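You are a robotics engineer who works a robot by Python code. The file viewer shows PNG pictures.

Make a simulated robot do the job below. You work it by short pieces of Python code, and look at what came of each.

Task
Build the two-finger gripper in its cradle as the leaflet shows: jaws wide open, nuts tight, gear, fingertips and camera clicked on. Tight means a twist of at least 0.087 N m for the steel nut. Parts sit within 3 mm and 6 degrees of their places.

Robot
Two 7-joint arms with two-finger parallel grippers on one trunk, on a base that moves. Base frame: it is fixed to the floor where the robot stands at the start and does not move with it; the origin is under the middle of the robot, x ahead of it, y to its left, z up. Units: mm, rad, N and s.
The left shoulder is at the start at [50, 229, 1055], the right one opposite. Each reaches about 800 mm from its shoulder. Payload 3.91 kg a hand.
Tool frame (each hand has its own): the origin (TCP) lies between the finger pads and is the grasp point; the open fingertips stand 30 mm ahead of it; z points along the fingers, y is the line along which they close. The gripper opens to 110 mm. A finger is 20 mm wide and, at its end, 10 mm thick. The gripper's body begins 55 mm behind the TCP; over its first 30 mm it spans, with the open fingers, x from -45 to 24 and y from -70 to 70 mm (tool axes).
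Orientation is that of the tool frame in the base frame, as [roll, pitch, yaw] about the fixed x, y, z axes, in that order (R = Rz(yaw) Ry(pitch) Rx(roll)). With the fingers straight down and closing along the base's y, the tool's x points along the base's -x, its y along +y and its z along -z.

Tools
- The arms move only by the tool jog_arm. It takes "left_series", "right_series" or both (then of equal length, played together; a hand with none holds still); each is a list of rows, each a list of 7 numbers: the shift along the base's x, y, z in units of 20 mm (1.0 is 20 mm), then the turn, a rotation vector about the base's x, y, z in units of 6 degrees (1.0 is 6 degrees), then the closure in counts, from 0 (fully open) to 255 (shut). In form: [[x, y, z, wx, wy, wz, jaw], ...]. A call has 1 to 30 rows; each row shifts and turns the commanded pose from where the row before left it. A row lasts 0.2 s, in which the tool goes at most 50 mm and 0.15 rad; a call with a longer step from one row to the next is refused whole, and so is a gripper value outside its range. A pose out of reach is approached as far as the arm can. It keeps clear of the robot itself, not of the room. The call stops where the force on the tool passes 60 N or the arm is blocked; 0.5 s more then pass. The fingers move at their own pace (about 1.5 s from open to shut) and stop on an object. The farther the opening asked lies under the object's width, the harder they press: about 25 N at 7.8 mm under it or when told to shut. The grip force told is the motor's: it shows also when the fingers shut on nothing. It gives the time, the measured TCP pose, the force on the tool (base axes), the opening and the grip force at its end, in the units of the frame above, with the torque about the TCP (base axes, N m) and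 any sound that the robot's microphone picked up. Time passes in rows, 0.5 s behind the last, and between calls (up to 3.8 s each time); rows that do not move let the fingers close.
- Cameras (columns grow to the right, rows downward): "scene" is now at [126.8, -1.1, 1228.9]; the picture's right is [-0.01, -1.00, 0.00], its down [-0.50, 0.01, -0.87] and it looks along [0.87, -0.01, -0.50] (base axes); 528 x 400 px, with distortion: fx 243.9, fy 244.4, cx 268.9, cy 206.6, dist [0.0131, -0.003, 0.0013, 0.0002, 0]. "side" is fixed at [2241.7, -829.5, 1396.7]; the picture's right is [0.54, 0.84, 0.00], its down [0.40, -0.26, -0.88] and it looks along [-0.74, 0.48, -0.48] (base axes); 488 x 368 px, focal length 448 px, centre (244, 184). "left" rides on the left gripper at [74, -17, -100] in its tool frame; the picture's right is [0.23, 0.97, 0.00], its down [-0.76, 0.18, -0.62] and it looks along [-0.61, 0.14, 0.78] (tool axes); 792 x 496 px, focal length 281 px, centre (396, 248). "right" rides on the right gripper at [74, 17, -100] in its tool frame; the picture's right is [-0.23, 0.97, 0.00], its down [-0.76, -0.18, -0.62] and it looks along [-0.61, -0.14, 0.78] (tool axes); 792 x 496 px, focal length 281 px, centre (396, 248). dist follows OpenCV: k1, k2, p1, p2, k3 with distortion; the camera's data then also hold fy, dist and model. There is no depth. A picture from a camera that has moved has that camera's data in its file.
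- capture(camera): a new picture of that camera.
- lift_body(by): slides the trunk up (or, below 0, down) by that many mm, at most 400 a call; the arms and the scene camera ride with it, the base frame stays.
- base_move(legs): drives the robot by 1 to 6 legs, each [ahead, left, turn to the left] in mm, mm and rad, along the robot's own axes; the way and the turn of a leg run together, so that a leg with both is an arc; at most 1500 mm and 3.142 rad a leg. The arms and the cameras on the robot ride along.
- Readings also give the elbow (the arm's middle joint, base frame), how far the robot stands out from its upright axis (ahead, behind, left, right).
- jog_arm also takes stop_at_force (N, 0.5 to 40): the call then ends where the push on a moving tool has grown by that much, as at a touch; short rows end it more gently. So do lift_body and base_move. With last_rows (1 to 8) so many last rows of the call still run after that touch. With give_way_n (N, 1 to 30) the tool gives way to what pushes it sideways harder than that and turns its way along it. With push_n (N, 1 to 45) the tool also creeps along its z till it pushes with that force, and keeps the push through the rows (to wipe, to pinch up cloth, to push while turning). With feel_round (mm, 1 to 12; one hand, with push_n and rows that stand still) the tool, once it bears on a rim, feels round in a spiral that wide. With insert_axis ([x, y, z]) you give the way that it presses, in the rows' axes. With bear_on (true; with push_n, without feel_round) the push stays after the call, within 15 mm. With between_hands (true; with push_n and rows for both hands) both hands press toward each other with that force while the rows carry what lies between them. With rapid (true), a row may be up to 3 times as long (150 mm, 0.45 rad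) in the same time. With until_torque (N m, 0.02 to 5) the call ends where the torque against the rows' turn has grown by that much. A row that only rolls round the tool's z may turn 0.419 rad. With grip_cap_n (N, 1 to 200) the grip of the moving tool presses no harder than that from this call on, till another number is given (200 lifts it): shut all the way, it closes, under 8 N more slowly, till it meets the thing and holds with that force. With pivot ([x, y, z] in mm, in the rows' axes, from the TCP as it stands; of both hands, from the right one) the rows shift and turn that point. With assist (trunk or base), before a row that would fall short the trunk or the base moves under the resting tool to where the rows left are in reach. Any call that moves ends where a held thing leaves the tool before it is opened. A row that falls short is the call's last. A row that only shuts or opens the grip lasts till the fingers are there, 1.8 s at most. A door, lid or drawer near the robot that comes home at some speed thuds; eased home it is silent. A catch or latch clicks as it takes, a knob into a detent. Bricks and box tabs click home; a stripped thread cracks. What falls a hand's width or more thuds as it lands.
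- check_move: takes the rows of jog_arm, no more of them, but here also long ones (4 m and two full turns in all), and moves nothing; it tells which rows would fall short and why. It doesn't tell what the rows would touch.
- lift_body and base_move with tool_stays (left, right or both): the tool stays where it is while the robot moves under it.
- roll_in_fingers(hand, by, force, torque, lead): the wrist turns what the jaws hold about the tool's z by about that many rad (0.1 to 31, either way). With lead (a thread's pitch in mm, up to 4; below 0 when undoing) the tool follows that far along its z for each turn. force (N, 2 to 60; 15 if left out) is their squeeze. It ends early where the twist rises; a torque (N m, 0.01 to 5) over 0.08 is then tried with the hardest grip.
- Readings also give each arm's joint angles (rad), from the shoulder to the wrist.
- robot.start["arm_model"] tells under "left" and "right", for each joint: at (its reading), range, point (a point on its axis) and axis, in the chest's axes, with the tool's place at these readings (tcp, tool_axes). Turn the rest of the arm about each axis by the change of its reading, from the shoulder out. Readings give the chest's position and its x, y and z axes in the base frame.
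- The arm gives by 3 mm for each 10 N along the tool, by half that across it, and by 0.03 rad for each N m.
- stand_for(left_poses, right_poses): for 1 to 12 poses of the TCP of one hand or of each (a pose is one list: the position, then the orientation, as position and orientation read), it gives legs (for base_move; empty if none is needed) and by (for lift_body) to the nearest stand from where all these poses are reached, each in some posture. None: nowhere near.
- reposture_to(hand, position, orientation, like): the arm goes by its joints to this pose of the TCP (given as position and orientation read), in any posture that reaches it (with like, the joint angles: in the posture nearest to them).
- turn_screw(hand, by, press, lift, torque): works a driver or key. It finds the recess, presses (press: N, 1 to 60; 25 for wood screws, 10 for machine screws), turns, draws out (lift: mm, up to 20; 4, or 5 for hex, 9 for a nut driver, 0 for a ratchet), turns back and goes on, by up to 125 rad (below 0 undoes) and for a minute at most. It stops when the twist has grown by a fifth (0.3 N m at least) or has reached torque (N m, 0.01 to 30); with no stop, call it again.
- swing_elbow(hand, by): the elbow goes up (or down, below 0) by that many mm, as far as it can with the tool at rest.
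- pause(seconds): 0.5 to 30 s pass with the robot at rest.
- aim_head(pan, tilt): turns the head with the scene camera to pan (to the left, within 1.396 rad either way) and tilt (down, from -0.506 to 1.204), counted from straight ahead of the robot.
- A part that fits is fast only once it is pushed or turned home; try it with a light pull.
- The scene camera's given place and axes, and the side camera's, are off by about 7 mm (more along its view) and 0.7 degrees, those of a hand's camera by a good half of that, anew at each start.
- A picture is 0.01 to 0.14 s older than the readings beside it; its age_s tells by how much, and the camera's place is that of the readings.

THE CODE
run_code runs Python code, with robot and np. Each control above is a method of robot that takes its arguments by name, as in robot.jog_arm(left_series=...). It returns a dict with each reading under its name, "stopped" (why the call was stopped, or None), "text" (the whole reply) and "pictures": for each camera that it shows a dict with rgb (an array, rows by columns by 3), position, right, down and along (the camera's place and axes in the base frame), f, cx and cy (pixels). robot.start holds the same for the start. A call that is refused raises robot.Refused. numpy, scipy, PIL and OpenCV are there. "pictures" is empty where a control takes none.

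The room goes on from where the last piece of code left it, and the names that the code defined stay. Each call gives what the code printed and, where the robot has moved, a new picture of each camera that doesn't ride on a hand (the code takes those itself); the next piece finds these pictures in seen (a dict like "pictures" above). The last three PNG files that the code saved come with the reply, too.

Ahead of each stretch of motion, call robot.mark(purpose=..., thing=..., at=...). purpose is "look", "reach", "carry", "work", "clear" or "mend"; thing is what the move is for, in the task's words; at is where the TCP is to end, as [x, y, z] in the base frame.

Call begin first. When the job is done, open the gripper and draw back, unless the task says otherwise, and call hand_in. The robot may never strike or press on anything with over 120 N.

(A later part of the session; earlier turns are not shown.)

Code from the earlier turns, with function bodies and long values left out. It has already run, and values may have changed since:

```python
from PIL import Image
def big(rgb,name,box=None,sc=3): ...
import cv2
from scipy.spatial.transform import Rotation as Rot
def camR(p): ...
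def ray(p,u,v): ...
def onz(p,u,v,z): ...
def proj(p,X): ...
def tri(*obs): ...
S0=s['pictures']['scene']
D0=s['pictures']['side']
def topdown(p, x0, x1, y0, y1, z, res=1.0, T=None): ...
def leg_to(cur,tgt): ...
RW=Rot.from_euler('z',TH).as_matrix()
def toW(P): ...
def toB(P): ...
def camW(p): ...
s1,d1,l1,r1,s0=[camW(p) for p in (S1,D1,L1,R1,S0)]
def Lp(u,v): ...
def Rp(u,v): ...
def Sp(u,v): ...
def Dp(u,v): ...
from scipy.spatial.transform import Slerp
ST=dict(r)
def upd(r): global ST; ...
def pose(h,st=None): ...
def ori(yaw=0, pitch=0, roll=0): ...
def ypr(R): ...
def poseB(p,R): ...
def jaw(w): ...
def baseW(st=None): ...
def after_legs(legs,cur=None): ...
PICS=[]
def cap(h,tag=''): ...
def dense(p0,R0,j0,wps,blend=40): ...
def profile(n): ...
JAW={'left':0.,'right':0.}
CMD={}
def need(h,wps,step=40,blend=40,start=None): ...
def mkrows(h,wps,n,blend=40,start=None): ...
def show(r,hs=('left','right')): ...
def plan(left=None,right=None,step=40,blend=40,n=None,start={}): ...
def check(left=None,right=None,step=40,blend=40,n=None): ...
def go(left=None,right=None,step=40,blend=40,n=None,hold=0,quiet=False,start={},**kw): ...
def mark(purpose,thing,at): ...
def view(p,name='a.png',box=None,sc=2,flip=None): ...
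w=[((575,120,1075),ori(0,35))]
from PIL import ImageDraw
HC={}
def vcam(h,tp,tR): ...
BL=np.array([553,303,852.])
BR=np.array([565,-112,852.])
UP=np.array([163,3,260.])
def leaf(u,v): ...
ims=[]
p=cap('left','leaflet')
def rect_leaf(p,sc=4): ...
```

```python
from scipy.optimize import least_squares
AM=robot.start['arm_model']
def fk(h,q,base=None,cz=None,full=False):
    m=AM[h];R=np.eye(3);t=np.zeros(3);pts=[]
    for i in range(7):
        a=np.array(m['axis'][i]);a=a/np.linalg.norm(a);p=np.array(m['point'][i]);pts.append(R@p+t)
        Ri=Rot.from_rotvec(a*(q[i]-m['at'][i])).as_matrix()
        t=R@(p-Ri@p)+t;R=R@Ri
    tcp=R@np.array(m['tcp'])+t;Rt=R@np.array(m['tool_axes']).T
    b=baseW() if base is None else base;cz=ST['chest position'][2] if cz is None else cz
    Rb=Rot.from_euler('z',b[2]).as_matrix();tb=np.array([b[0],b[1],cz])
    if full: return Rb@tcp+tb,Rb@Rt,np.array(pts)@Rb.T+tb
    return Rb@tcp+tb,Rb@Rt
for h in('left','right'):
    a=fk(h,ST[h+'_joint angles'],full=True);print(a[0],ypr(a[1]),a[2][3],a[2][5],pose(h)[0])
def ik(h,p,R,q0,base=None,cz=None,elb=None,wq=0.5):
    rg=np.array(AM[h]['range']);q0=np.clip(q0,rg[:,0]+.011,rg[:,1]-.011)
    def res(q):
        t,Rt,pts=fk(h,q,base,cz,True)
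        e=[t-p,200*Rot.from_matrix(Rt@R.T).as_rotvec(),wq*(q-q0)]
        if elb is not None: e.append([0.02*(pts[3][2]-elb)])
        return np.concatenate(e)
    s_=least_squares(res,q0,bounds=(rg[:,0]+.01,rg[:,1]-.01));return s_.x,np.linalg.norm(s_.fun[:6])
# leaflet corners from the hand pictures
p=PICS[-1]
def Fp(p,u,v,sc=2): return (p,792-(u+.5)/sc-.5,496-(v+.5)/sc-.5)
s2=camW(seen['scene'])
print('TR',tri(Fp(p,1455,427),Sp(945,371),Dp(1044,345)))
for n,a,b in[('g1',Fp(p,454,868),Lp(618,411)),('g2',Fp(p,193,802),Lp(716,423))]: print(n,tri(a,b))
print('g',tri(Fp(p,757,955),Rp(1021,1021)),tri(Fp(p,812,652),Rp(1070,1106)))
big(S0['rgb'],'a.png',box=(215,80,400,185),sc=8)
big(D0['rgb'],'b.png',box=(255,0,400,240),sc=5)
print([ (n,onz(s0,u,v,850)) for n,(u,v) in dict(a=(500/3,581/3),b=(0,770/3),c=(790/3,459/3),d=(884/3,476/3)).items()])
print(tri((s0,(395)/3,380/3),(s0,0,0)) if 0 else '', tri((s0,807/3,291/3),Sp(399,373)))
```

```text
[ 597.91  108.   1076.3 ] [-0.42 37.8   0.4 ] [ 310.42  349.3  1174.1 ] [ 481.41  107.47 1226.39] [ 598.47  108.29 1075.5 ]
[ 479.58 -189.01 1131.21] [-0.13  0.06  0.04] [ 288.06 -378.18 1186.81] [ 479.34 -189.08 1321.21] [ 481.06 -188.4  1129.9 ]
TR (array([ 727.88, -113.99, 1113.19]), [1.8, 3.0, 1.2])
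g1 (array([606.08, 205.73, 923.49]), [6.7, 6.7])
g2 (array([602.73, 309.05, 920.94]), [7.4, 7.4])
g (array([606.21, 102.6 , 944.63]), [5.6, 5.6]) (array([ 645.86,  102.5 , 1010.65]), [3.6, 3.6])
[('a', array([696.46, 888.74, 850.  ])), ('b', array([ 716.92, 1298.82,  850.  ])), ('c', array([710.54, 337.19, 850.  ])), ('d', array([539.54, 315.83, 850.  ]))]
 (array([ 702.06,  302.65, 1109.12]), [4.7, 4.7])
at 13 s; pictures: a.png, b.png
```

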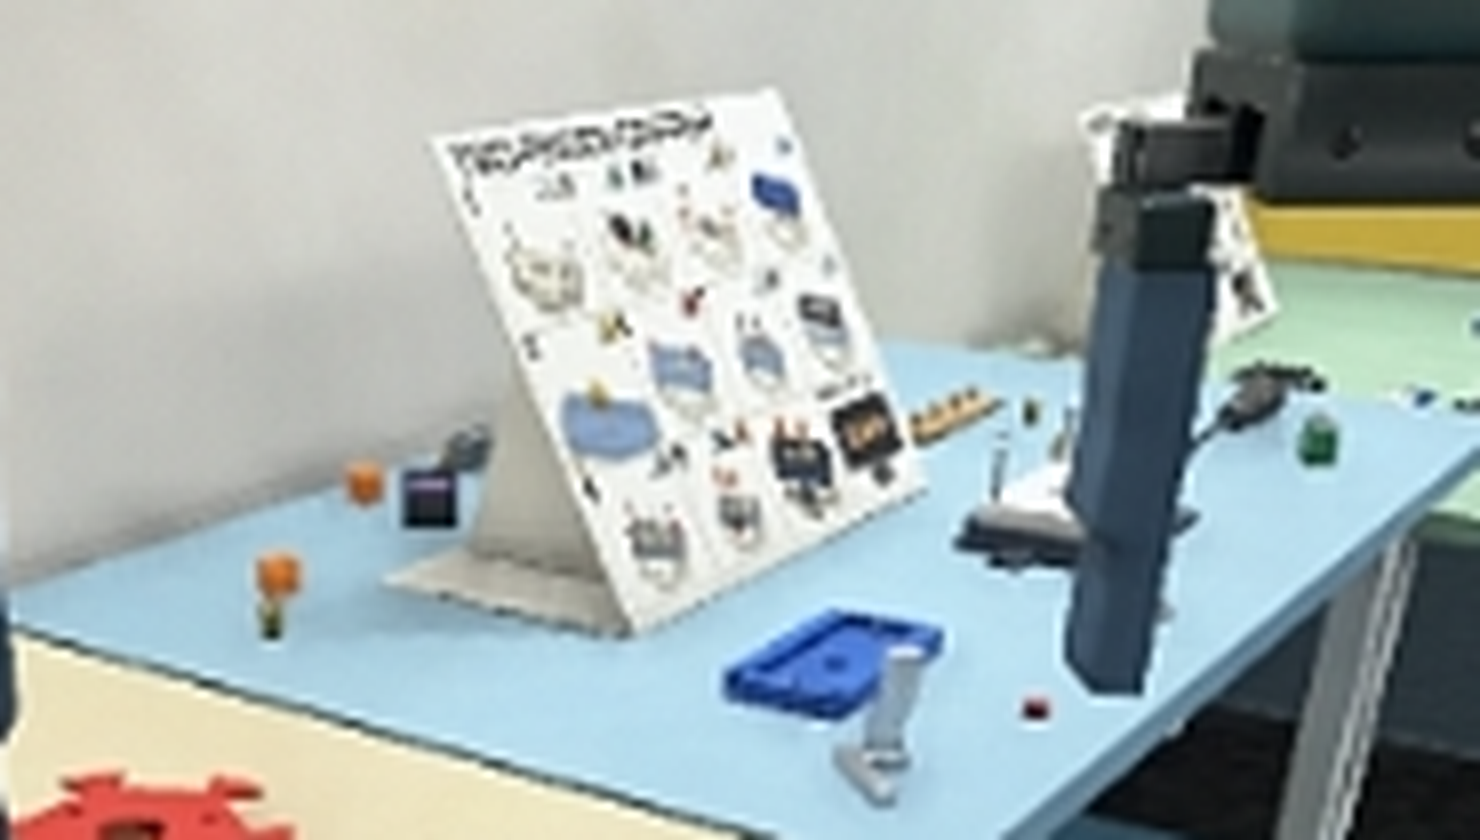

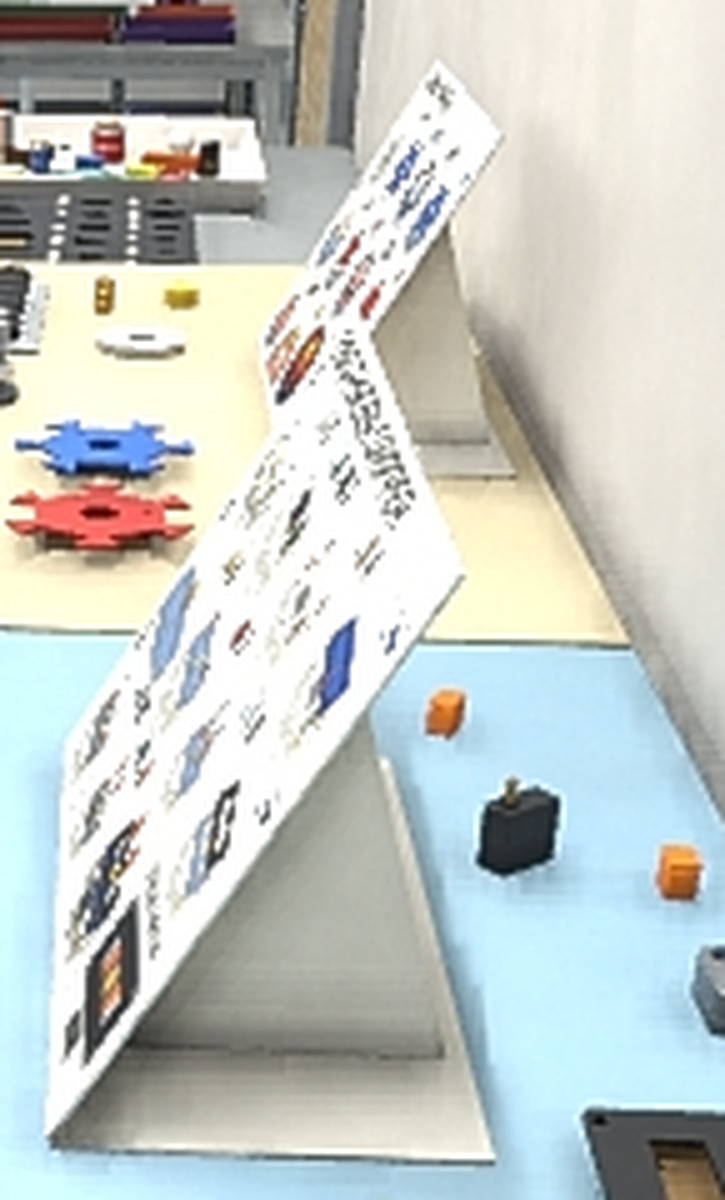

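```python
def avgcap(h,n=6,tag=''):
    p=cap(h,tag);acc=p['rgb'].astype(float)
    for i in range(n-1): acc+=robot.capture(camera=h)['pictures'][h]['rgb']
    p['rgb']=(acc/n).round().astype(np.uint8);return p
def crop(p,c,half=40,sc=10,pts=None,lines=None,gamma=1.0,grid=10,half_v=None):
    hv=half_v or half
    u0,v0=int(round(c[0]))-half,int(round(c[1]))-hv
    a=p['rgb']
    if gamma!=1: a=(255*(a/255.)**gamma).astype(np.uint8)
    im=Image.fromarray(a).crop((u0,v0,u0+2*half,v0+2*hv)).resize((2*half*sc,2*hv*sc),Image.BICUBIC);d=ImageDraw.Draw(im)
    T=lambda u,v:((u-u0+.5)*sc,(v-v0+.5)*sc)
    if grid:
        for u in range(-(-u0//grid)*grid,u0+2*half,grid):
            x=T(u,0)[0];d.line([(x,0),(x,8)],fill='red');d.text((x+2,8),str(u),fill='red')
            for v in range(-(-v0//grid)*grid,v0+2*hv,grid):
                y=T(u,v)[1];d.point([(x,y),(x+1,y),(x,y+1),(x-1,y),(x,y-1)],fill=(255,0,255))
        for v in range(-(-v0//grid)*grid,v0+2*hv,grid):
            y=T(0,v)[1];d.line([(0,y),(8,y)],fill='red');d.text((10,y-5),str(v),fill='red')
    for L in lines or []: d.line([T(*x) for x in L],fill=(0,255,0),width=1)
    for q in (pts if pts is not None else []):
        x,y=T(*q);d.line([(x-5,y),(x+5,y)],fill=(255,0,0));d.line([(x,y-5),(x,y+5)],fill=(255,0,0))
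    return im
def sheet(ims,name='a.png',cols=2):
    w=max(i.width for i in ims);h=max(i.height for i in ims);rows=-(-len(ims)//cols)
    S=Image.new('RGB',(w*min(cols,len(ims)),h*rows))
    for k,i in enumerate(ims): S.paste(i,((k%cols)*w,(k//cols)*h))
    S.save(name)
r2=avgcap('right',6,'start2');print(r2['position'],r1['position'],r2['tp'],r1['tp'])
l2=avgcap('left',6,'leaf')
ims=[]
for p,h in((l2,'left'),(r2,'right')):
    t=np.array([74,-17 if h=='left' else 17,-100.]);Rc=HC[h][1]
    vc=dict(position=t,right=Rc[:,0],down=Rc[:,1],along=Rc[:,2],f=280.8,cx=396,cy=248)
    for sg in(-1,1):
        P=[(x,sg*y,30) for x,y in((10,55),(-10,55),(-10,65),(10,65),(10,55))]
        uv=proj(vc,P);ims.append(crop(p,uv.mean(0)+[0,12],38,10,lines=[uv,proj(vc,[(10,sg*55,30),(10,sg*55,-30)]),proj(vc,[(-10,sg*55,30),(-10,sg*55,-30)])],gamma=.55))
sheet(ims,'a.png')
sheet([crop(r2,(510,58),115,7,half_v=60,grid=20),crop(l1,(220,90),115,7,half_v=85,grid=20)],'b.png',1)
sheet([crop(r2,(192,38),38,10),crop(s1,(508,335),25,15),crop(d1,(134,307),25,15)],'c.png',2)
```

```text
[ 406.86 -172.18 1232.2 ] [ 406.76 -171.88 1232.3 ] [ 481.06 -188.4  1129.9 ] [ 480.96 -188.1  1130.  ]
at 13 s; pictures: a.png, c.png
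```

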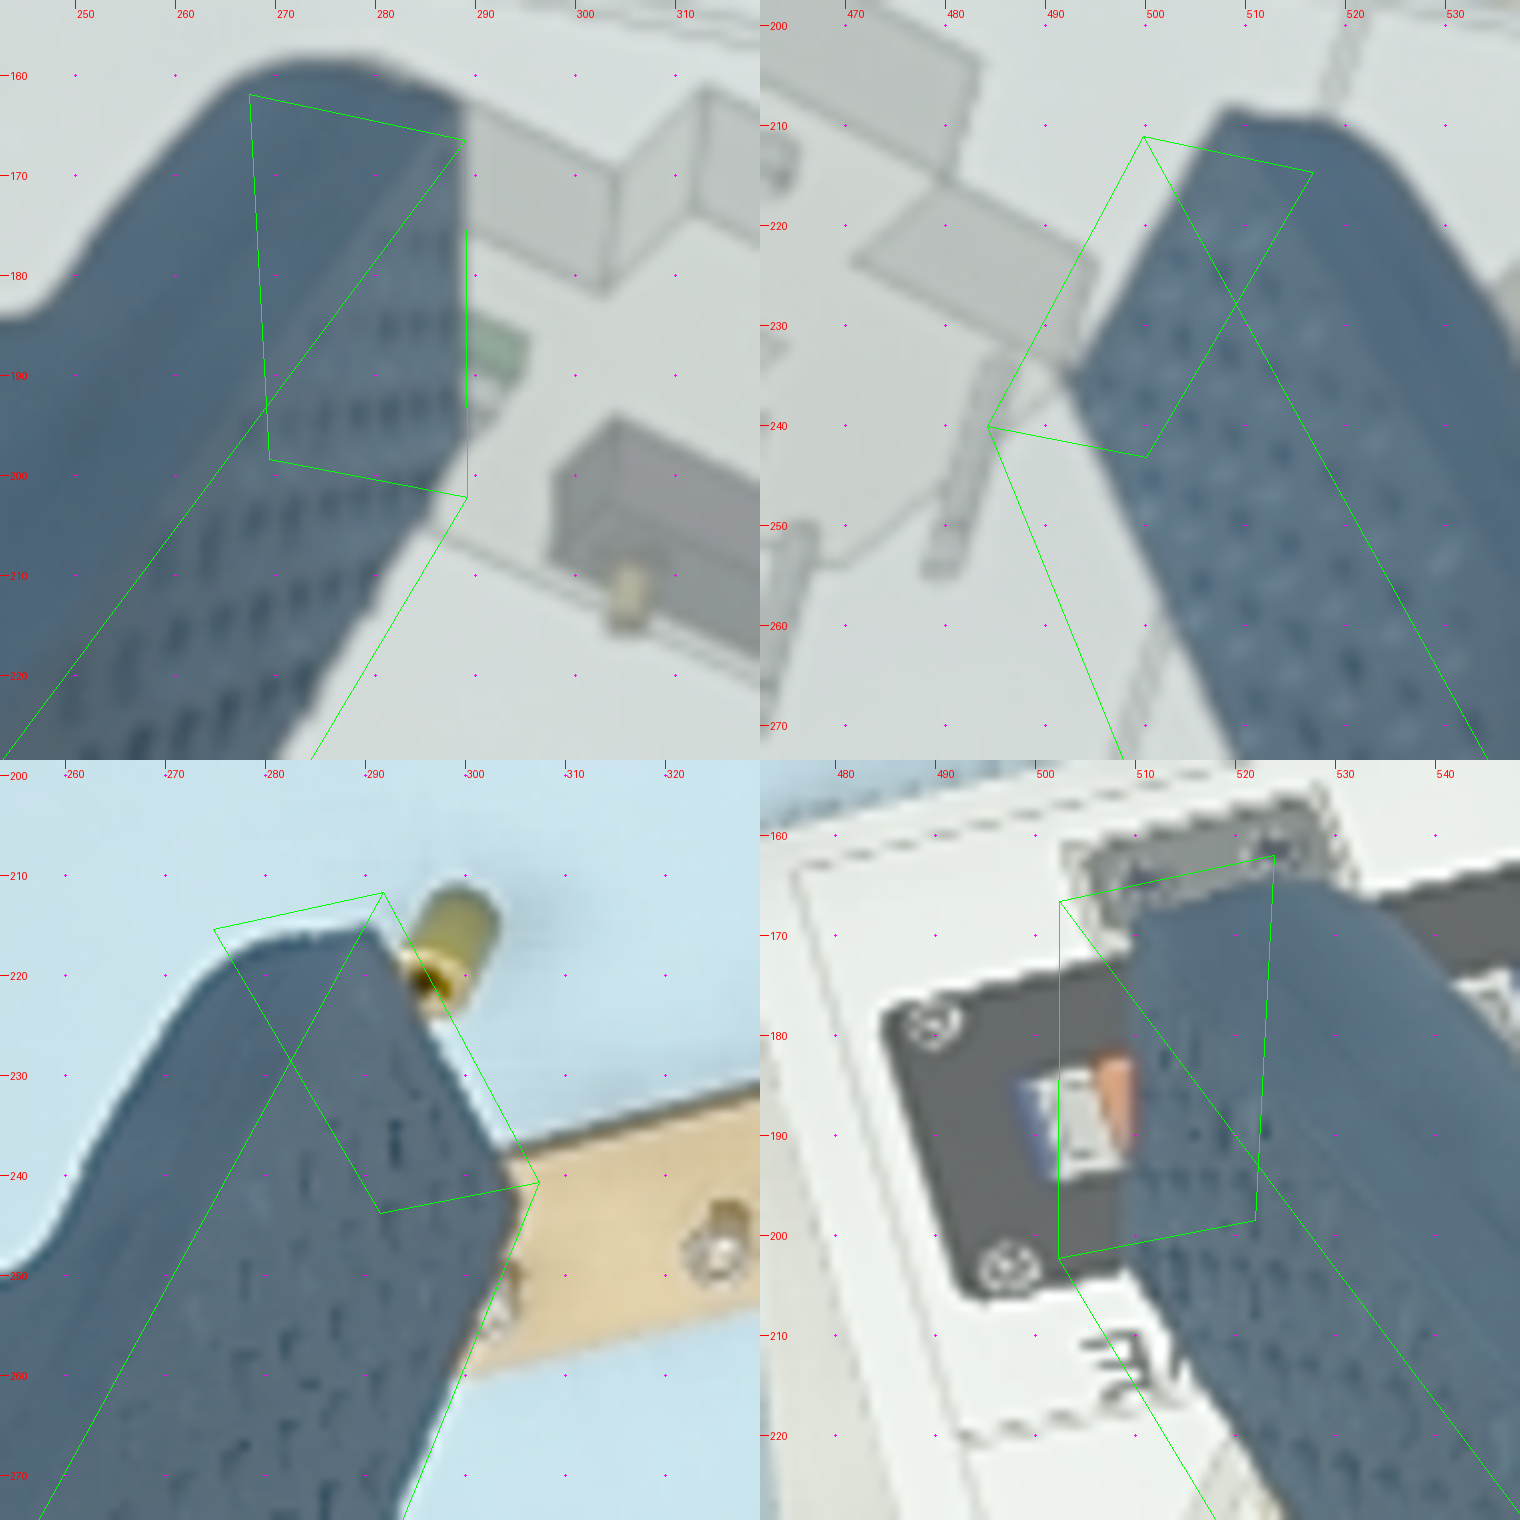

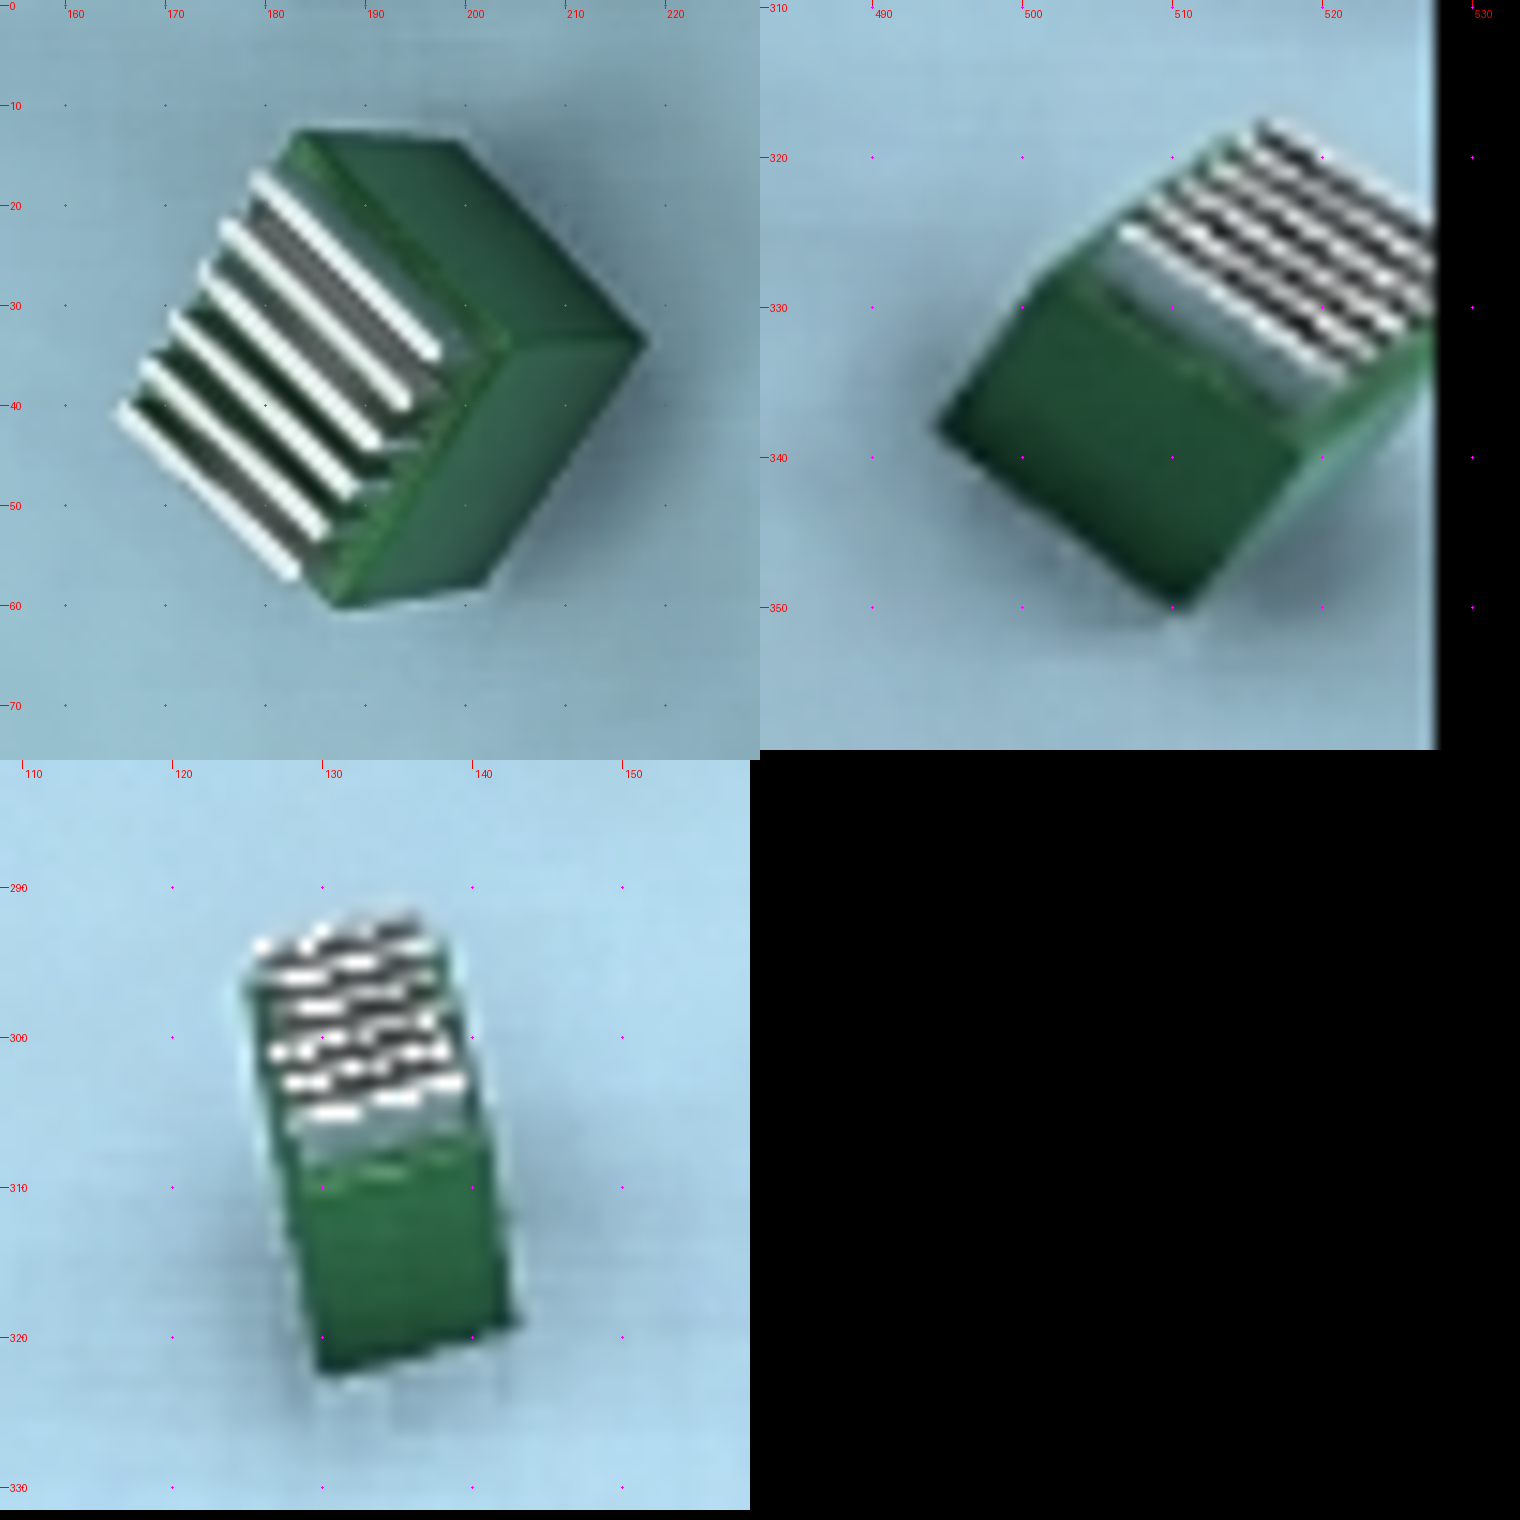

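```python
for z in (850,855):
    B=[onz(r2,u,v,z) for u,v in[(199.5,13.7),(218,33.6),(202,58)]];print(np.array(B),np.linalg.norm(B[1]-B[0]),np.linalg.norm(B[2]-B[1]),np.degrees(np.arctan2(*(B[2]-B[1])[1::-1])),np.degrees(np.arctan2(*(B[1]-B[0])[1::-1])))
for z in (878,882):
    B=[onz(r2,u,v,z) for u,v in[(183,12.3),(205,33.6),(187,60.3)]];print(np.array(B))
print('servo',[onz(d1,325+u/12-.5,125+v/12-.5,850) for u,v in[(305,572),(368,603),(492,562)]])
print('edge',[onz(l1,u/1.5,v/1.5,850) for u,v in[(845,0),(1130,96)]])
sheet([crop(r2,(510,58),115,6,half_v=60,grid=20),crop(l1,(220,90),115,6,half_v=85,grid=20)],'b.png',1)
```

```text
[[ 352.68 -369.61  850.  ]
 [ 371.64 -360.83  850.  ]
 [ 387.04 -391.75  850.  ]] 20.89262801951147 34.53922733161045 -63.511580452420056 24.842284880454656
[[ 353.39 -367.03  855.  ]
 [ 372.1  -358.36  855.  ]
 [ 387.3  -388.87  855.  ]] 20.6193074017785 34.08737977363551 -63.51158045242018 24.842284880454798
[[ 352.19 -369.99  878.  ]
 [ 371.32 -359.7   878.  ]
 [ 386.75 -392.3   878.  ]]
[[ 352.81 -367.75  882.  ]
 [ 371.72 -357.58  882.  ]
 [ 386.97 -389.82  882.  ]]
servo [array([797.  , 177.03, 850.  ]), array([809.  , 163.07, 850.  ]), array([839.23, 185.55, 850.  ])]
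edge [array([266.33, 270.54, 850.  ]), array([264.82, 508.38, 850.  ])]
at 13 s; pictures: none, as the robot has not moved
```

View /workdir/runs/start0/b.png

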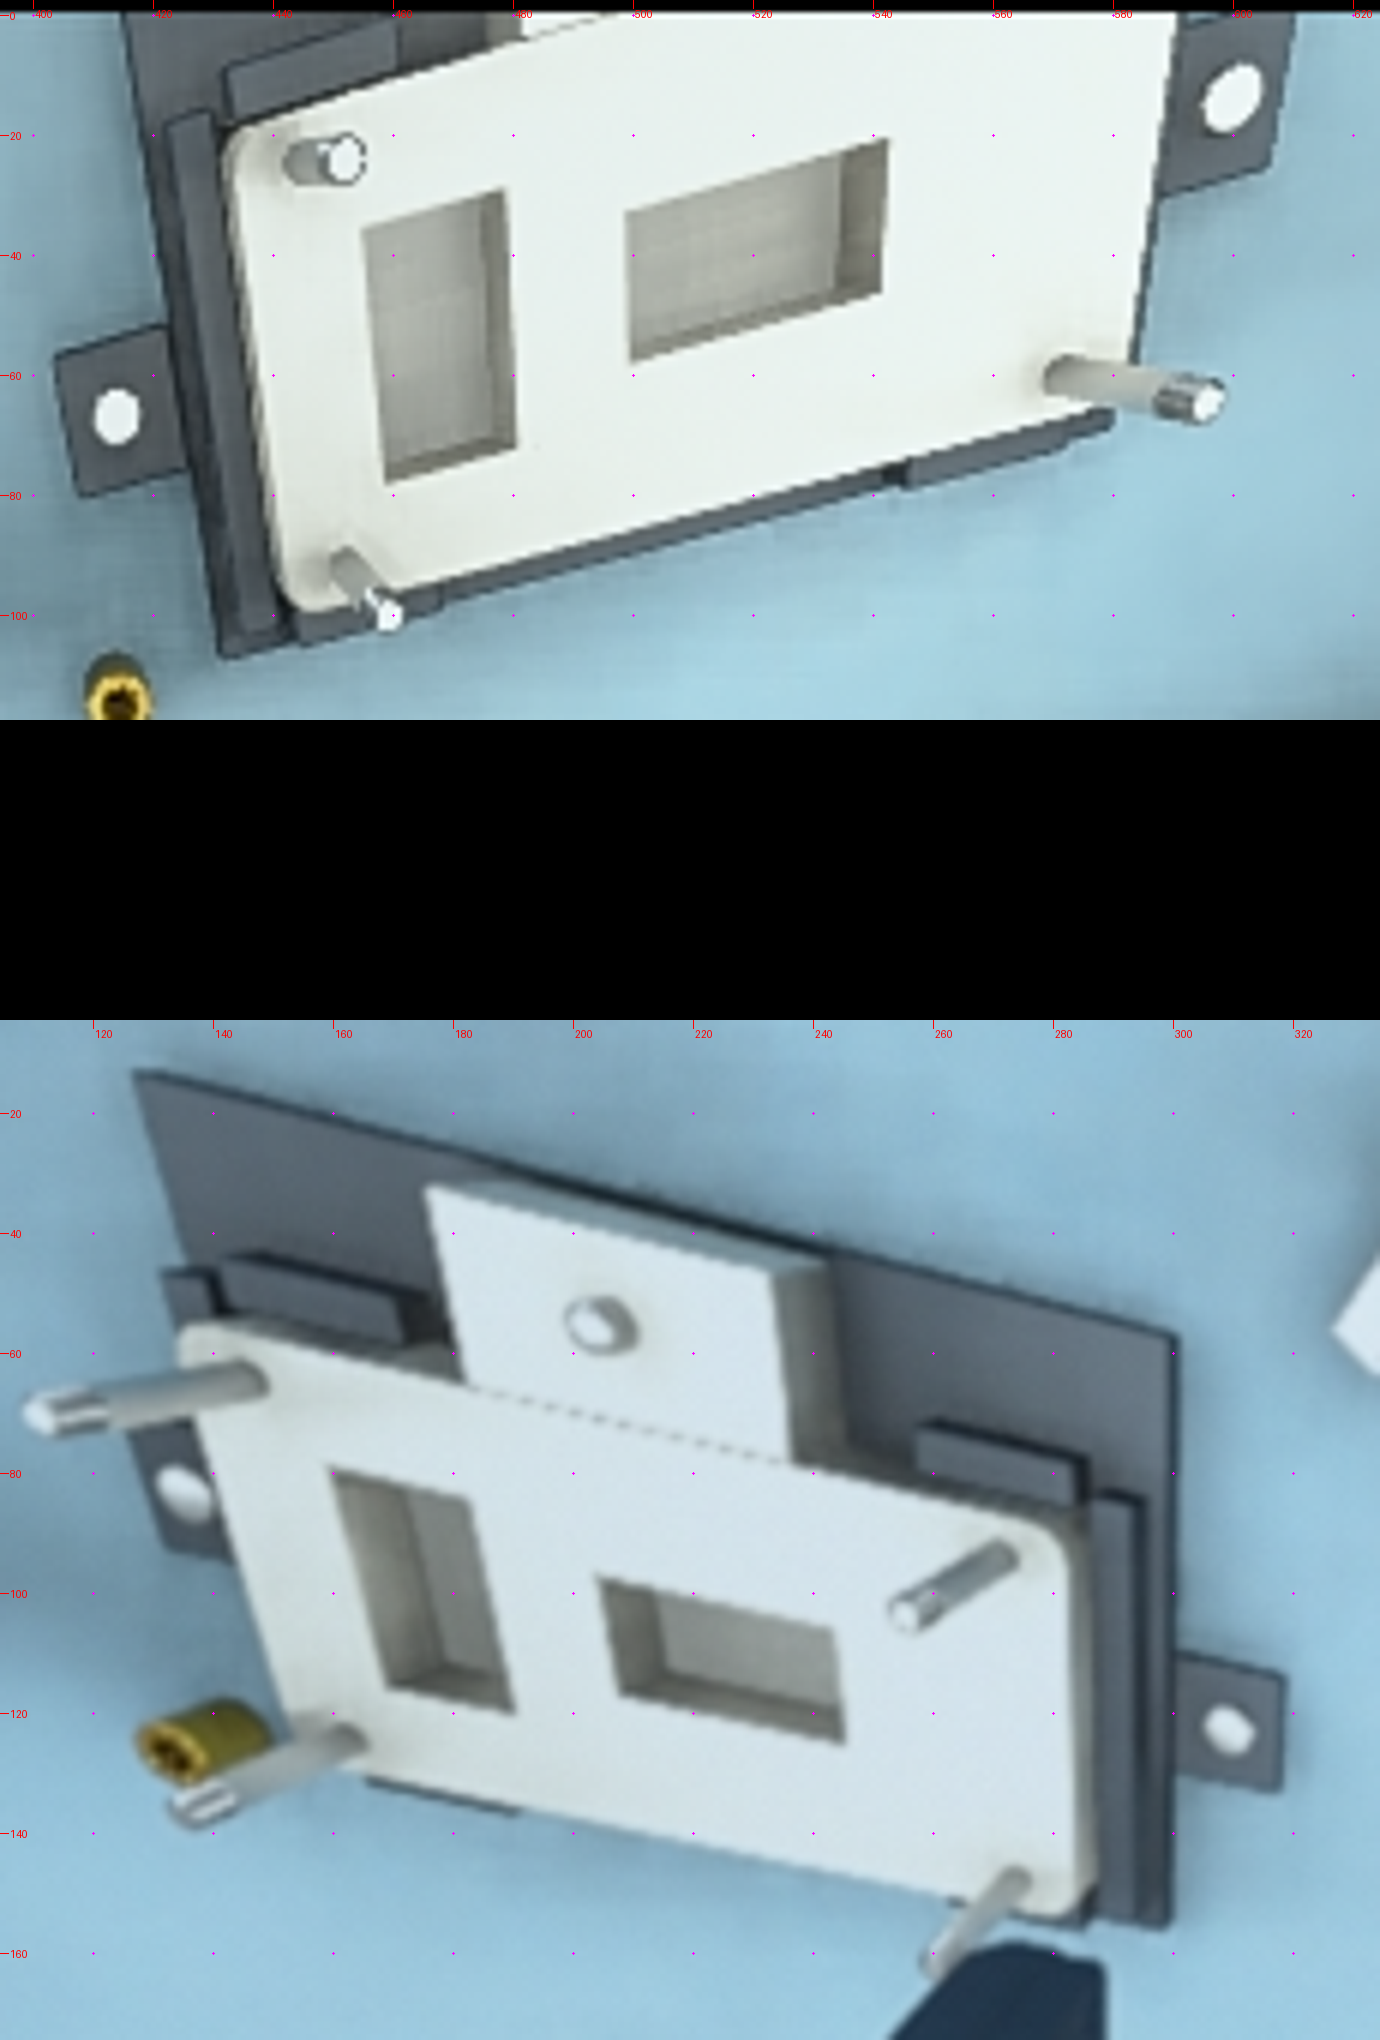

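```python
def nomR(h):
    sg=-1 if h=='left' else 1;az=np.radians(13.2)*sg;el=np.radians(38.57)
    e=np.array([np.cos(az),np.sin(az),0]);right=np.array([-np.sin(az),np.cos(az),0]);along=-e*np.sin(el)+np.array([0,0,np.cos(el)])
    return np.array([right,np.cross(along,right),along]).T
for p in PICS: print(p['cam'],np.degrees(Rot.from_matrix(p['tR'].T@camR(p)@nomR(p['cam']).T).as_rotvec()),p['tR'].T@(p['position']-p['tp']))
NOM={h:(np.array([74.,17.35*sg,-100.4]),nomR(h)) for h,sg in(('left',-1),('right',1))}
def orth(R):
    U,_,V=np.linalg.svd(R);return U@V
def toolpose(p):
    t,Rc=NOM[p['cam']];R=orth(camR(p))@Rc.T;return p['position']-R@t,R
CAL={'left':np.zeros(6),'right':np.zeros(6),'scene':np.zeros(6),'side':np.zeros(6)}
def cc(p,cal=None):
    c=(cal or CAL)[p['cam']];R=orth(camR(p));q=dict(p);q['position']=p['position']+R@c[:3]
    R=R@Rot.from_rotvec(np.radians(c[3:])).as_matrix();q['right'],q['down'],q['along']=R.T;return q
def pj(q,X):
    if q.get('dist') is not None: return proj(q,X)
    c=(np.atleast_2d(X)-q['position'])@camR(q);return c[:,:2]/c[:,2:]*q['f']+[q['cx'],q['cy']]
OBS=[]  # (pic id, name, u, v)
FOBS=[] # (pic id, sx, sy, u, v) finger pad corners
PTS={};FP=np.array([9.7,2.0])
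def addobs(p,d,u0=None,v0=None,sc=1,ox=0,oy=0):
    for n,(x,y) in d.items():
        u,v=(x,y) if u0 is None else (u0+(x-ox)/sc-.5,v0+(y-oy)/sc-.5)
        OBS[:]=[o for o in OBS if not(o[0]==p['id'] and o[1]==n)];OBS.append((p['id'],n,u,v))
def BA(verbose=True,sp=0.0):
    global FP
    from collections import Counter
    cnt=Counter(o[1] for o in OBS);names=[n for n in cnt if cnt[n]>1]
    for n in names:
        if n not in PTS: PTS[n]=tri(*[(cc(PICS[o[0]]),o[2],o[3]) for o in OBS if o[1]==n])[0]
    ids=sorted({o[0] for o in OBS if o[1] in names}|{o[0] for o in FOBS});cams=['left','right','scene','side']
    grp={i:([names.index(o[1]) for o in OBS if o[0]==i and o[1] in names],np.array([o[2:] for o in OBS if o[0]==i and o[1] in names]).reshape(-1,2)) for i in ids}
    fg={i:np.array([o[1:] for o in FOBS if o[0]==i]).reshape(-1,4) for i in ids}
    TP={i:toolpose(PICS[i]) for i in ids if len(fg[i])}
    def res(x,rep=False):
        cal={h:x[6*k:6*k+6] for k,h in enumerate(cams)};fp=x[24:26];P=x[26:].reshape(-1,3);e=[]
        for i in ids:
            q=cc(PICS[i],cal);k,uv=grp[i]
            if len(k):
                d=pj(q,P[k])-uv;e.append(d.ravel()/.4)
                if rep: print(' pic',i,q['cam'],q['tag'],'n',len(k),'rms',np.sqrt((d**2).mean()).round(2),'mean',d.mean(0).round(2),'worst',names[k[np.abs(d).max(1).argmax()]],np.abs(d).max().round(1))
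            if len(fg[i]):
                F=fg[i];X=np.c_[F[:,0]*fp[0],F[:,1]*(q['w']/2+fp[1]),np.full(len(F),30.)];d=pj(q,X@TP[i][1].T+TP[i][0])-F[:,2:];e.append(d.ravel()/.6)
                if rep: print(' fing',i,d.ravel().round(1))
        for h in cams: e.append(cal[h]/(np.array([3,3,3,.35,.35,.35])*(1 if h in('left','right') else 2.5)))
        e.append((fp-[9.7,1.])/[1,1.5]);return np.concatenate(e)
    x0=np.concatenate([CAL[h] for h in cams]+[FP]+[PTS[n] for n in names])
    s_=least_squares(res,x0,loss='soft_l1',f_scale=2.);x=s_.x
    for k,h in enumerate(cams): CAL[h]=x[6*k:6*k+6]
    FP=x[24:26]
    for k,n in enumerate(names): PTS[n]=x[26+3*k:29+3*k]
    if verbose:
        res(x,True);sd=np.sqrt(np.diag(np.linalg.pinv(s_.jac.T@s_.jac)))
        for k,h in enumerate(cams[:3]): print(h,CAL[h],'+-',sd[6*k:6*k+6])
        print('FP',FP,sd[24:26])
addobs(r2,dict(Gnr=(362,230),Gnl=(504,187),Gfl=(518,447),Gfr=(385,485),Snr=(625,211),Snl=(890,137),Sfl=(882,291),Sfr=(630,363),Tnr=(344,158),Tfr=(388,614),Tfl=(1208,402),scR=(117,416),scL=(1232,97),earLf=(1271,167),plfr=(220,659)),395,-2,6)
addobs(l1,dict(Gnr=(327,1465),Gnl=(470,1499),Gfl=(517,1715),Gfr=(387,1686),Snr=(594,1574),Snl=(833,1628),Sfl=(846,1746),Sfr=(618,1695),Tnr=(40,1415),Tfr=(185,1808),Tnl=(906,1614),Tfl=(932,1963),scL=(1229,1730),scR=(185,1492),peg=(590,1323),earLf=(1281,1790),shnr=(425,1186),shnl=(772,1272)),105,5,6,0,1020)
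FOBS+=[(l2['id'],1,-1,289,162.5),(l2['id'],-1,-1,289,197),(l2['id'],1,1,507.7,207.8),(l2['id'],-1,1,492.8,235.3),(r2['id'],1,-1,290.7,214.8),(r2['id'],-1,-1,305.7,242),(r2['id'],1,1,509.5,168),(r2['id'],-1,1,509,203)]
BA()
for n,v in PTS.items(): print(n,v)
print('floor',[ (onz(cc(r2),395+493/6-.5,-2+432/6-.5,z),onz(cc(r2),395+835/6-.5,-2+288/6-.5,z)) for z in(860,865)])
print('floor',[ (onz(cc(l1),105+445/6-.5,5+640/6-.5,z),onz(cc(l1),105+668/6-.5,5+651/6-.5,z)) for z in(860,865)])
```

```text
left [-0.01 -0.08  0.14] [  73.69  -17.08 -100.89]
right [-0.13 -0.03 -0.05] [  74.23   16.52 -102.23]
left [-0.02 -0.02  0.22] [  74.63  -15.21 -100.74]
right [-0.13 -0.04 -0.05] [  74.23   16.52 -102.23]
left [-0.02 -0.02  0.22] [  74.63  -15.21 -100.74]
 pic 0 left first n 14 rms 0.16 mean [0.   0.02] worst Tfr 0.4
 pic 3 right start2 n 14 rms 0.15 mean [-0.01 -0.02] worst Tfr 0.3
 fing 3 [-0.  -0.   0.   0.3  0.   0.3  0.1 -0.4]
 fing 4 [-0.  -0.5  0.3 -0.4  0.1  0.3 -0.5  0.6]
left [-2.15  0.89  0.67 -0.51 -0.08  0.25] +- [0.77 0.79 1.91 0.28 0.24 0.15]
right [ 0.18 -0.68  1.09  0.19 -0.43 -0.11] +- [1.07 0.83 1.91 0.29 0.35 0.14]
scene [0. 0. 0. 0. 0. 0.] +- [7.5  7.5  7.5  0.87 0.88 0.87]
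FP [9.52 1.94] [0.18 0.73]
Gnr [ 427.21 -118.96  883.48]
Gnl [426.96 -95.9  883.53]
Gfl [463.74 -95.51 884.07]
Gfr [ 464.27 -118.66  883.24]
Snr [434.58 -76.84 883.72]
Snl [434.34 -35.78 883.87]
Sfl [455.06 -35.37 884.3 ]
Sfr [455.66 -76.33 883.93]
Tnr [ 415.96 -127.57  929.16]
Tfr [ 474.79 -126.85  928.41]
Tfl [473.67  -4.66 929.35]
scR [ 445.72 -162.57  859.48]
scL [444.01  30.07 858.52]
earLf [455.62  40.44 854.7 ]
floor [(array([464.23, -94.62, 860.  ]), array([455.87, -34.11, 860.  ])), (array([463.46, -95.66, 865.  ]), array([455.21, -35.97, 865.  ]))]
floor [(array([ 465.76, -121.81,  860.  ]), array([457.86, -79.  , 860.  ])), (array([ 463.82, -118.6 ,  865.  ]), array([456.02, -76.38, 865.  ]))]
at 13 s; pictures: none, as the robot has not moved
```

```python
def exact(h):
    p=cap(h,'pose');PICS.pop();return toolpose(p)
_pose_read=pose
EX={}
def sync(*hs):
    for h in hs: EX[h]=(ST['time'],exact(h))
def pose(h,st=None):
    if st is None and h in EX and EX[h][0]==ST['time']: return EX[h][1]
    return _pose_read(h,st)
def cap(h,tag=''):
    c=robot.capture(camera=h);p=camW(c['pictures'][h]);p['tag']=tag;p['cam']=h
    if h in('left','right'): p['tp'],p['tR']=_pose_read(h);p['w']=ST[h+'_gripper_width'];p['q']=ST[h+'_joint angles'];EX[h]=(ST['time'],toolpose(p))
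    p['base']=baseW();p['id']=len(PICS);PICS.append(p);return p
q=cc(r2);B=np.array([onz(q,u,v,850) for u,v in[(199.5,13.7),(218,33.6),(202,58)]]);G0=(B[0]+B[2])/2;print(G0,B)
sync('right')
mark('reach','green block',(G0[0],G0[1],900))
r=go(right=[((G0[0],G0[1],1020),ori(-64),60),((G0[0],G0[1],975),ori(-64),50)])
g1=avgcap('right',4,'green1');print(pose('right')[0],ypr(pose('right')[1]))
view(g1,'a.png',sc=2)
```

```text
[ 367.5  -382.83  850.  ] [[ 350.34 -371.71  850.  ]
 [ 369.35 -362.92  850.  ]
 [ 384.65 -393.95  850.  ]]
right pos [ 367.6 -382.9  973. ] ypr [-63.86  -0.     0.09] F [-0.6 -0.5  0.6] T [-0.03  0.03  0.01] w 49.4 gf 0.0 elb [ 118. -534. 1096.] q [2.201, 1.389, -1.902, 1.986, -1.353, 1.789, -1.421]
t 16.4 stopped None base [-0.08 -0.06 -0.  ] chest z 1055.1 {"right joints allow a turn about the tool's z of": [4.363, -1.571]}
[ 368.43 -383.16  973.64] [-63.87  -0.04   0.  ]
at 16 s; pictures: scene, side, a.png
```

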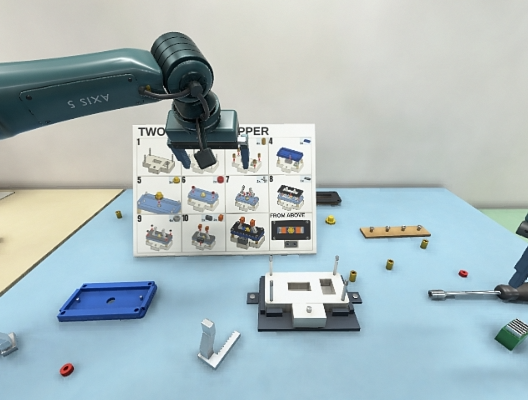

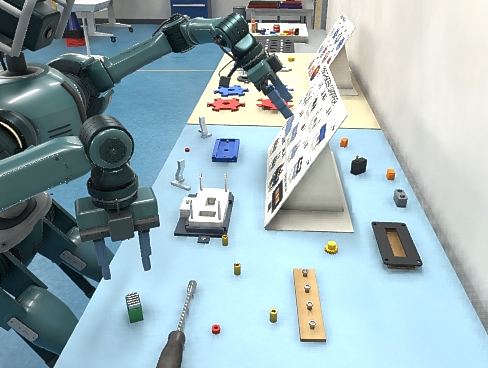

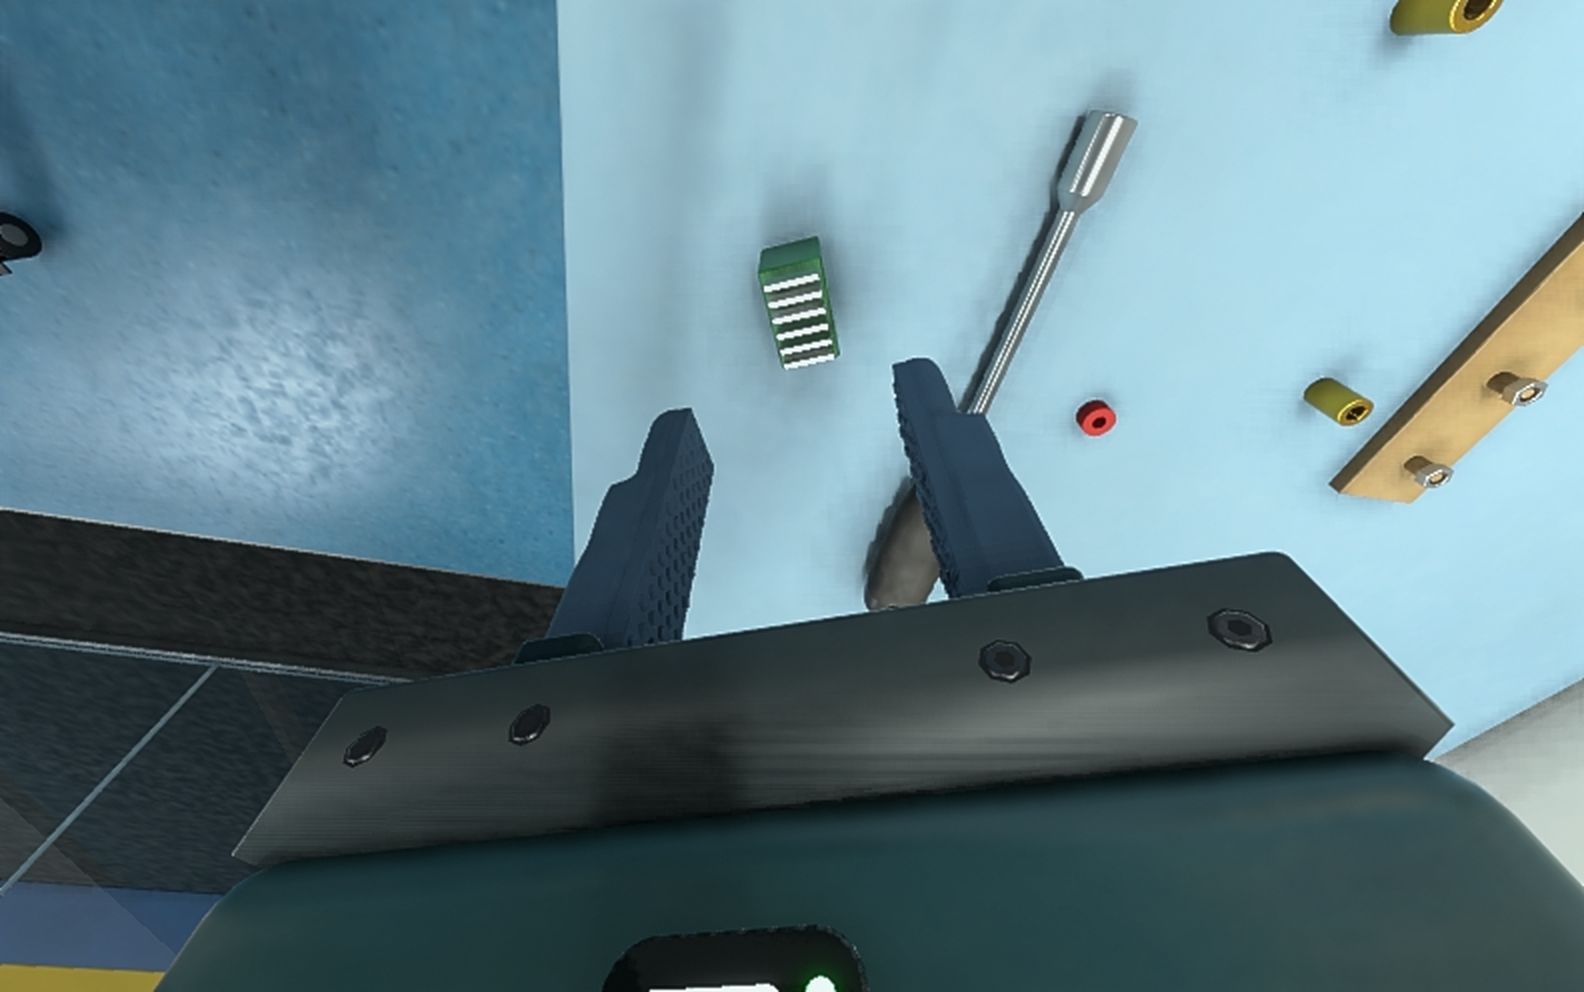

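```python
sheet([crop(g1,(400,152),38,10),crop(g1,(348,222),38,10,gamma=.6),crop(g1,(460,195),38,10,gamma=.6),crop(g1,(700,220),76,5)],'a.png')
sheet([crop(g1,(548,208),19,20),crop(r2,(249,166),19,20),crop(r2,(345,238),63,6),crop(r2,(353,158),19,20)],'b.png')
```

```text
at 16 s; pictures: a.png, b.png
```

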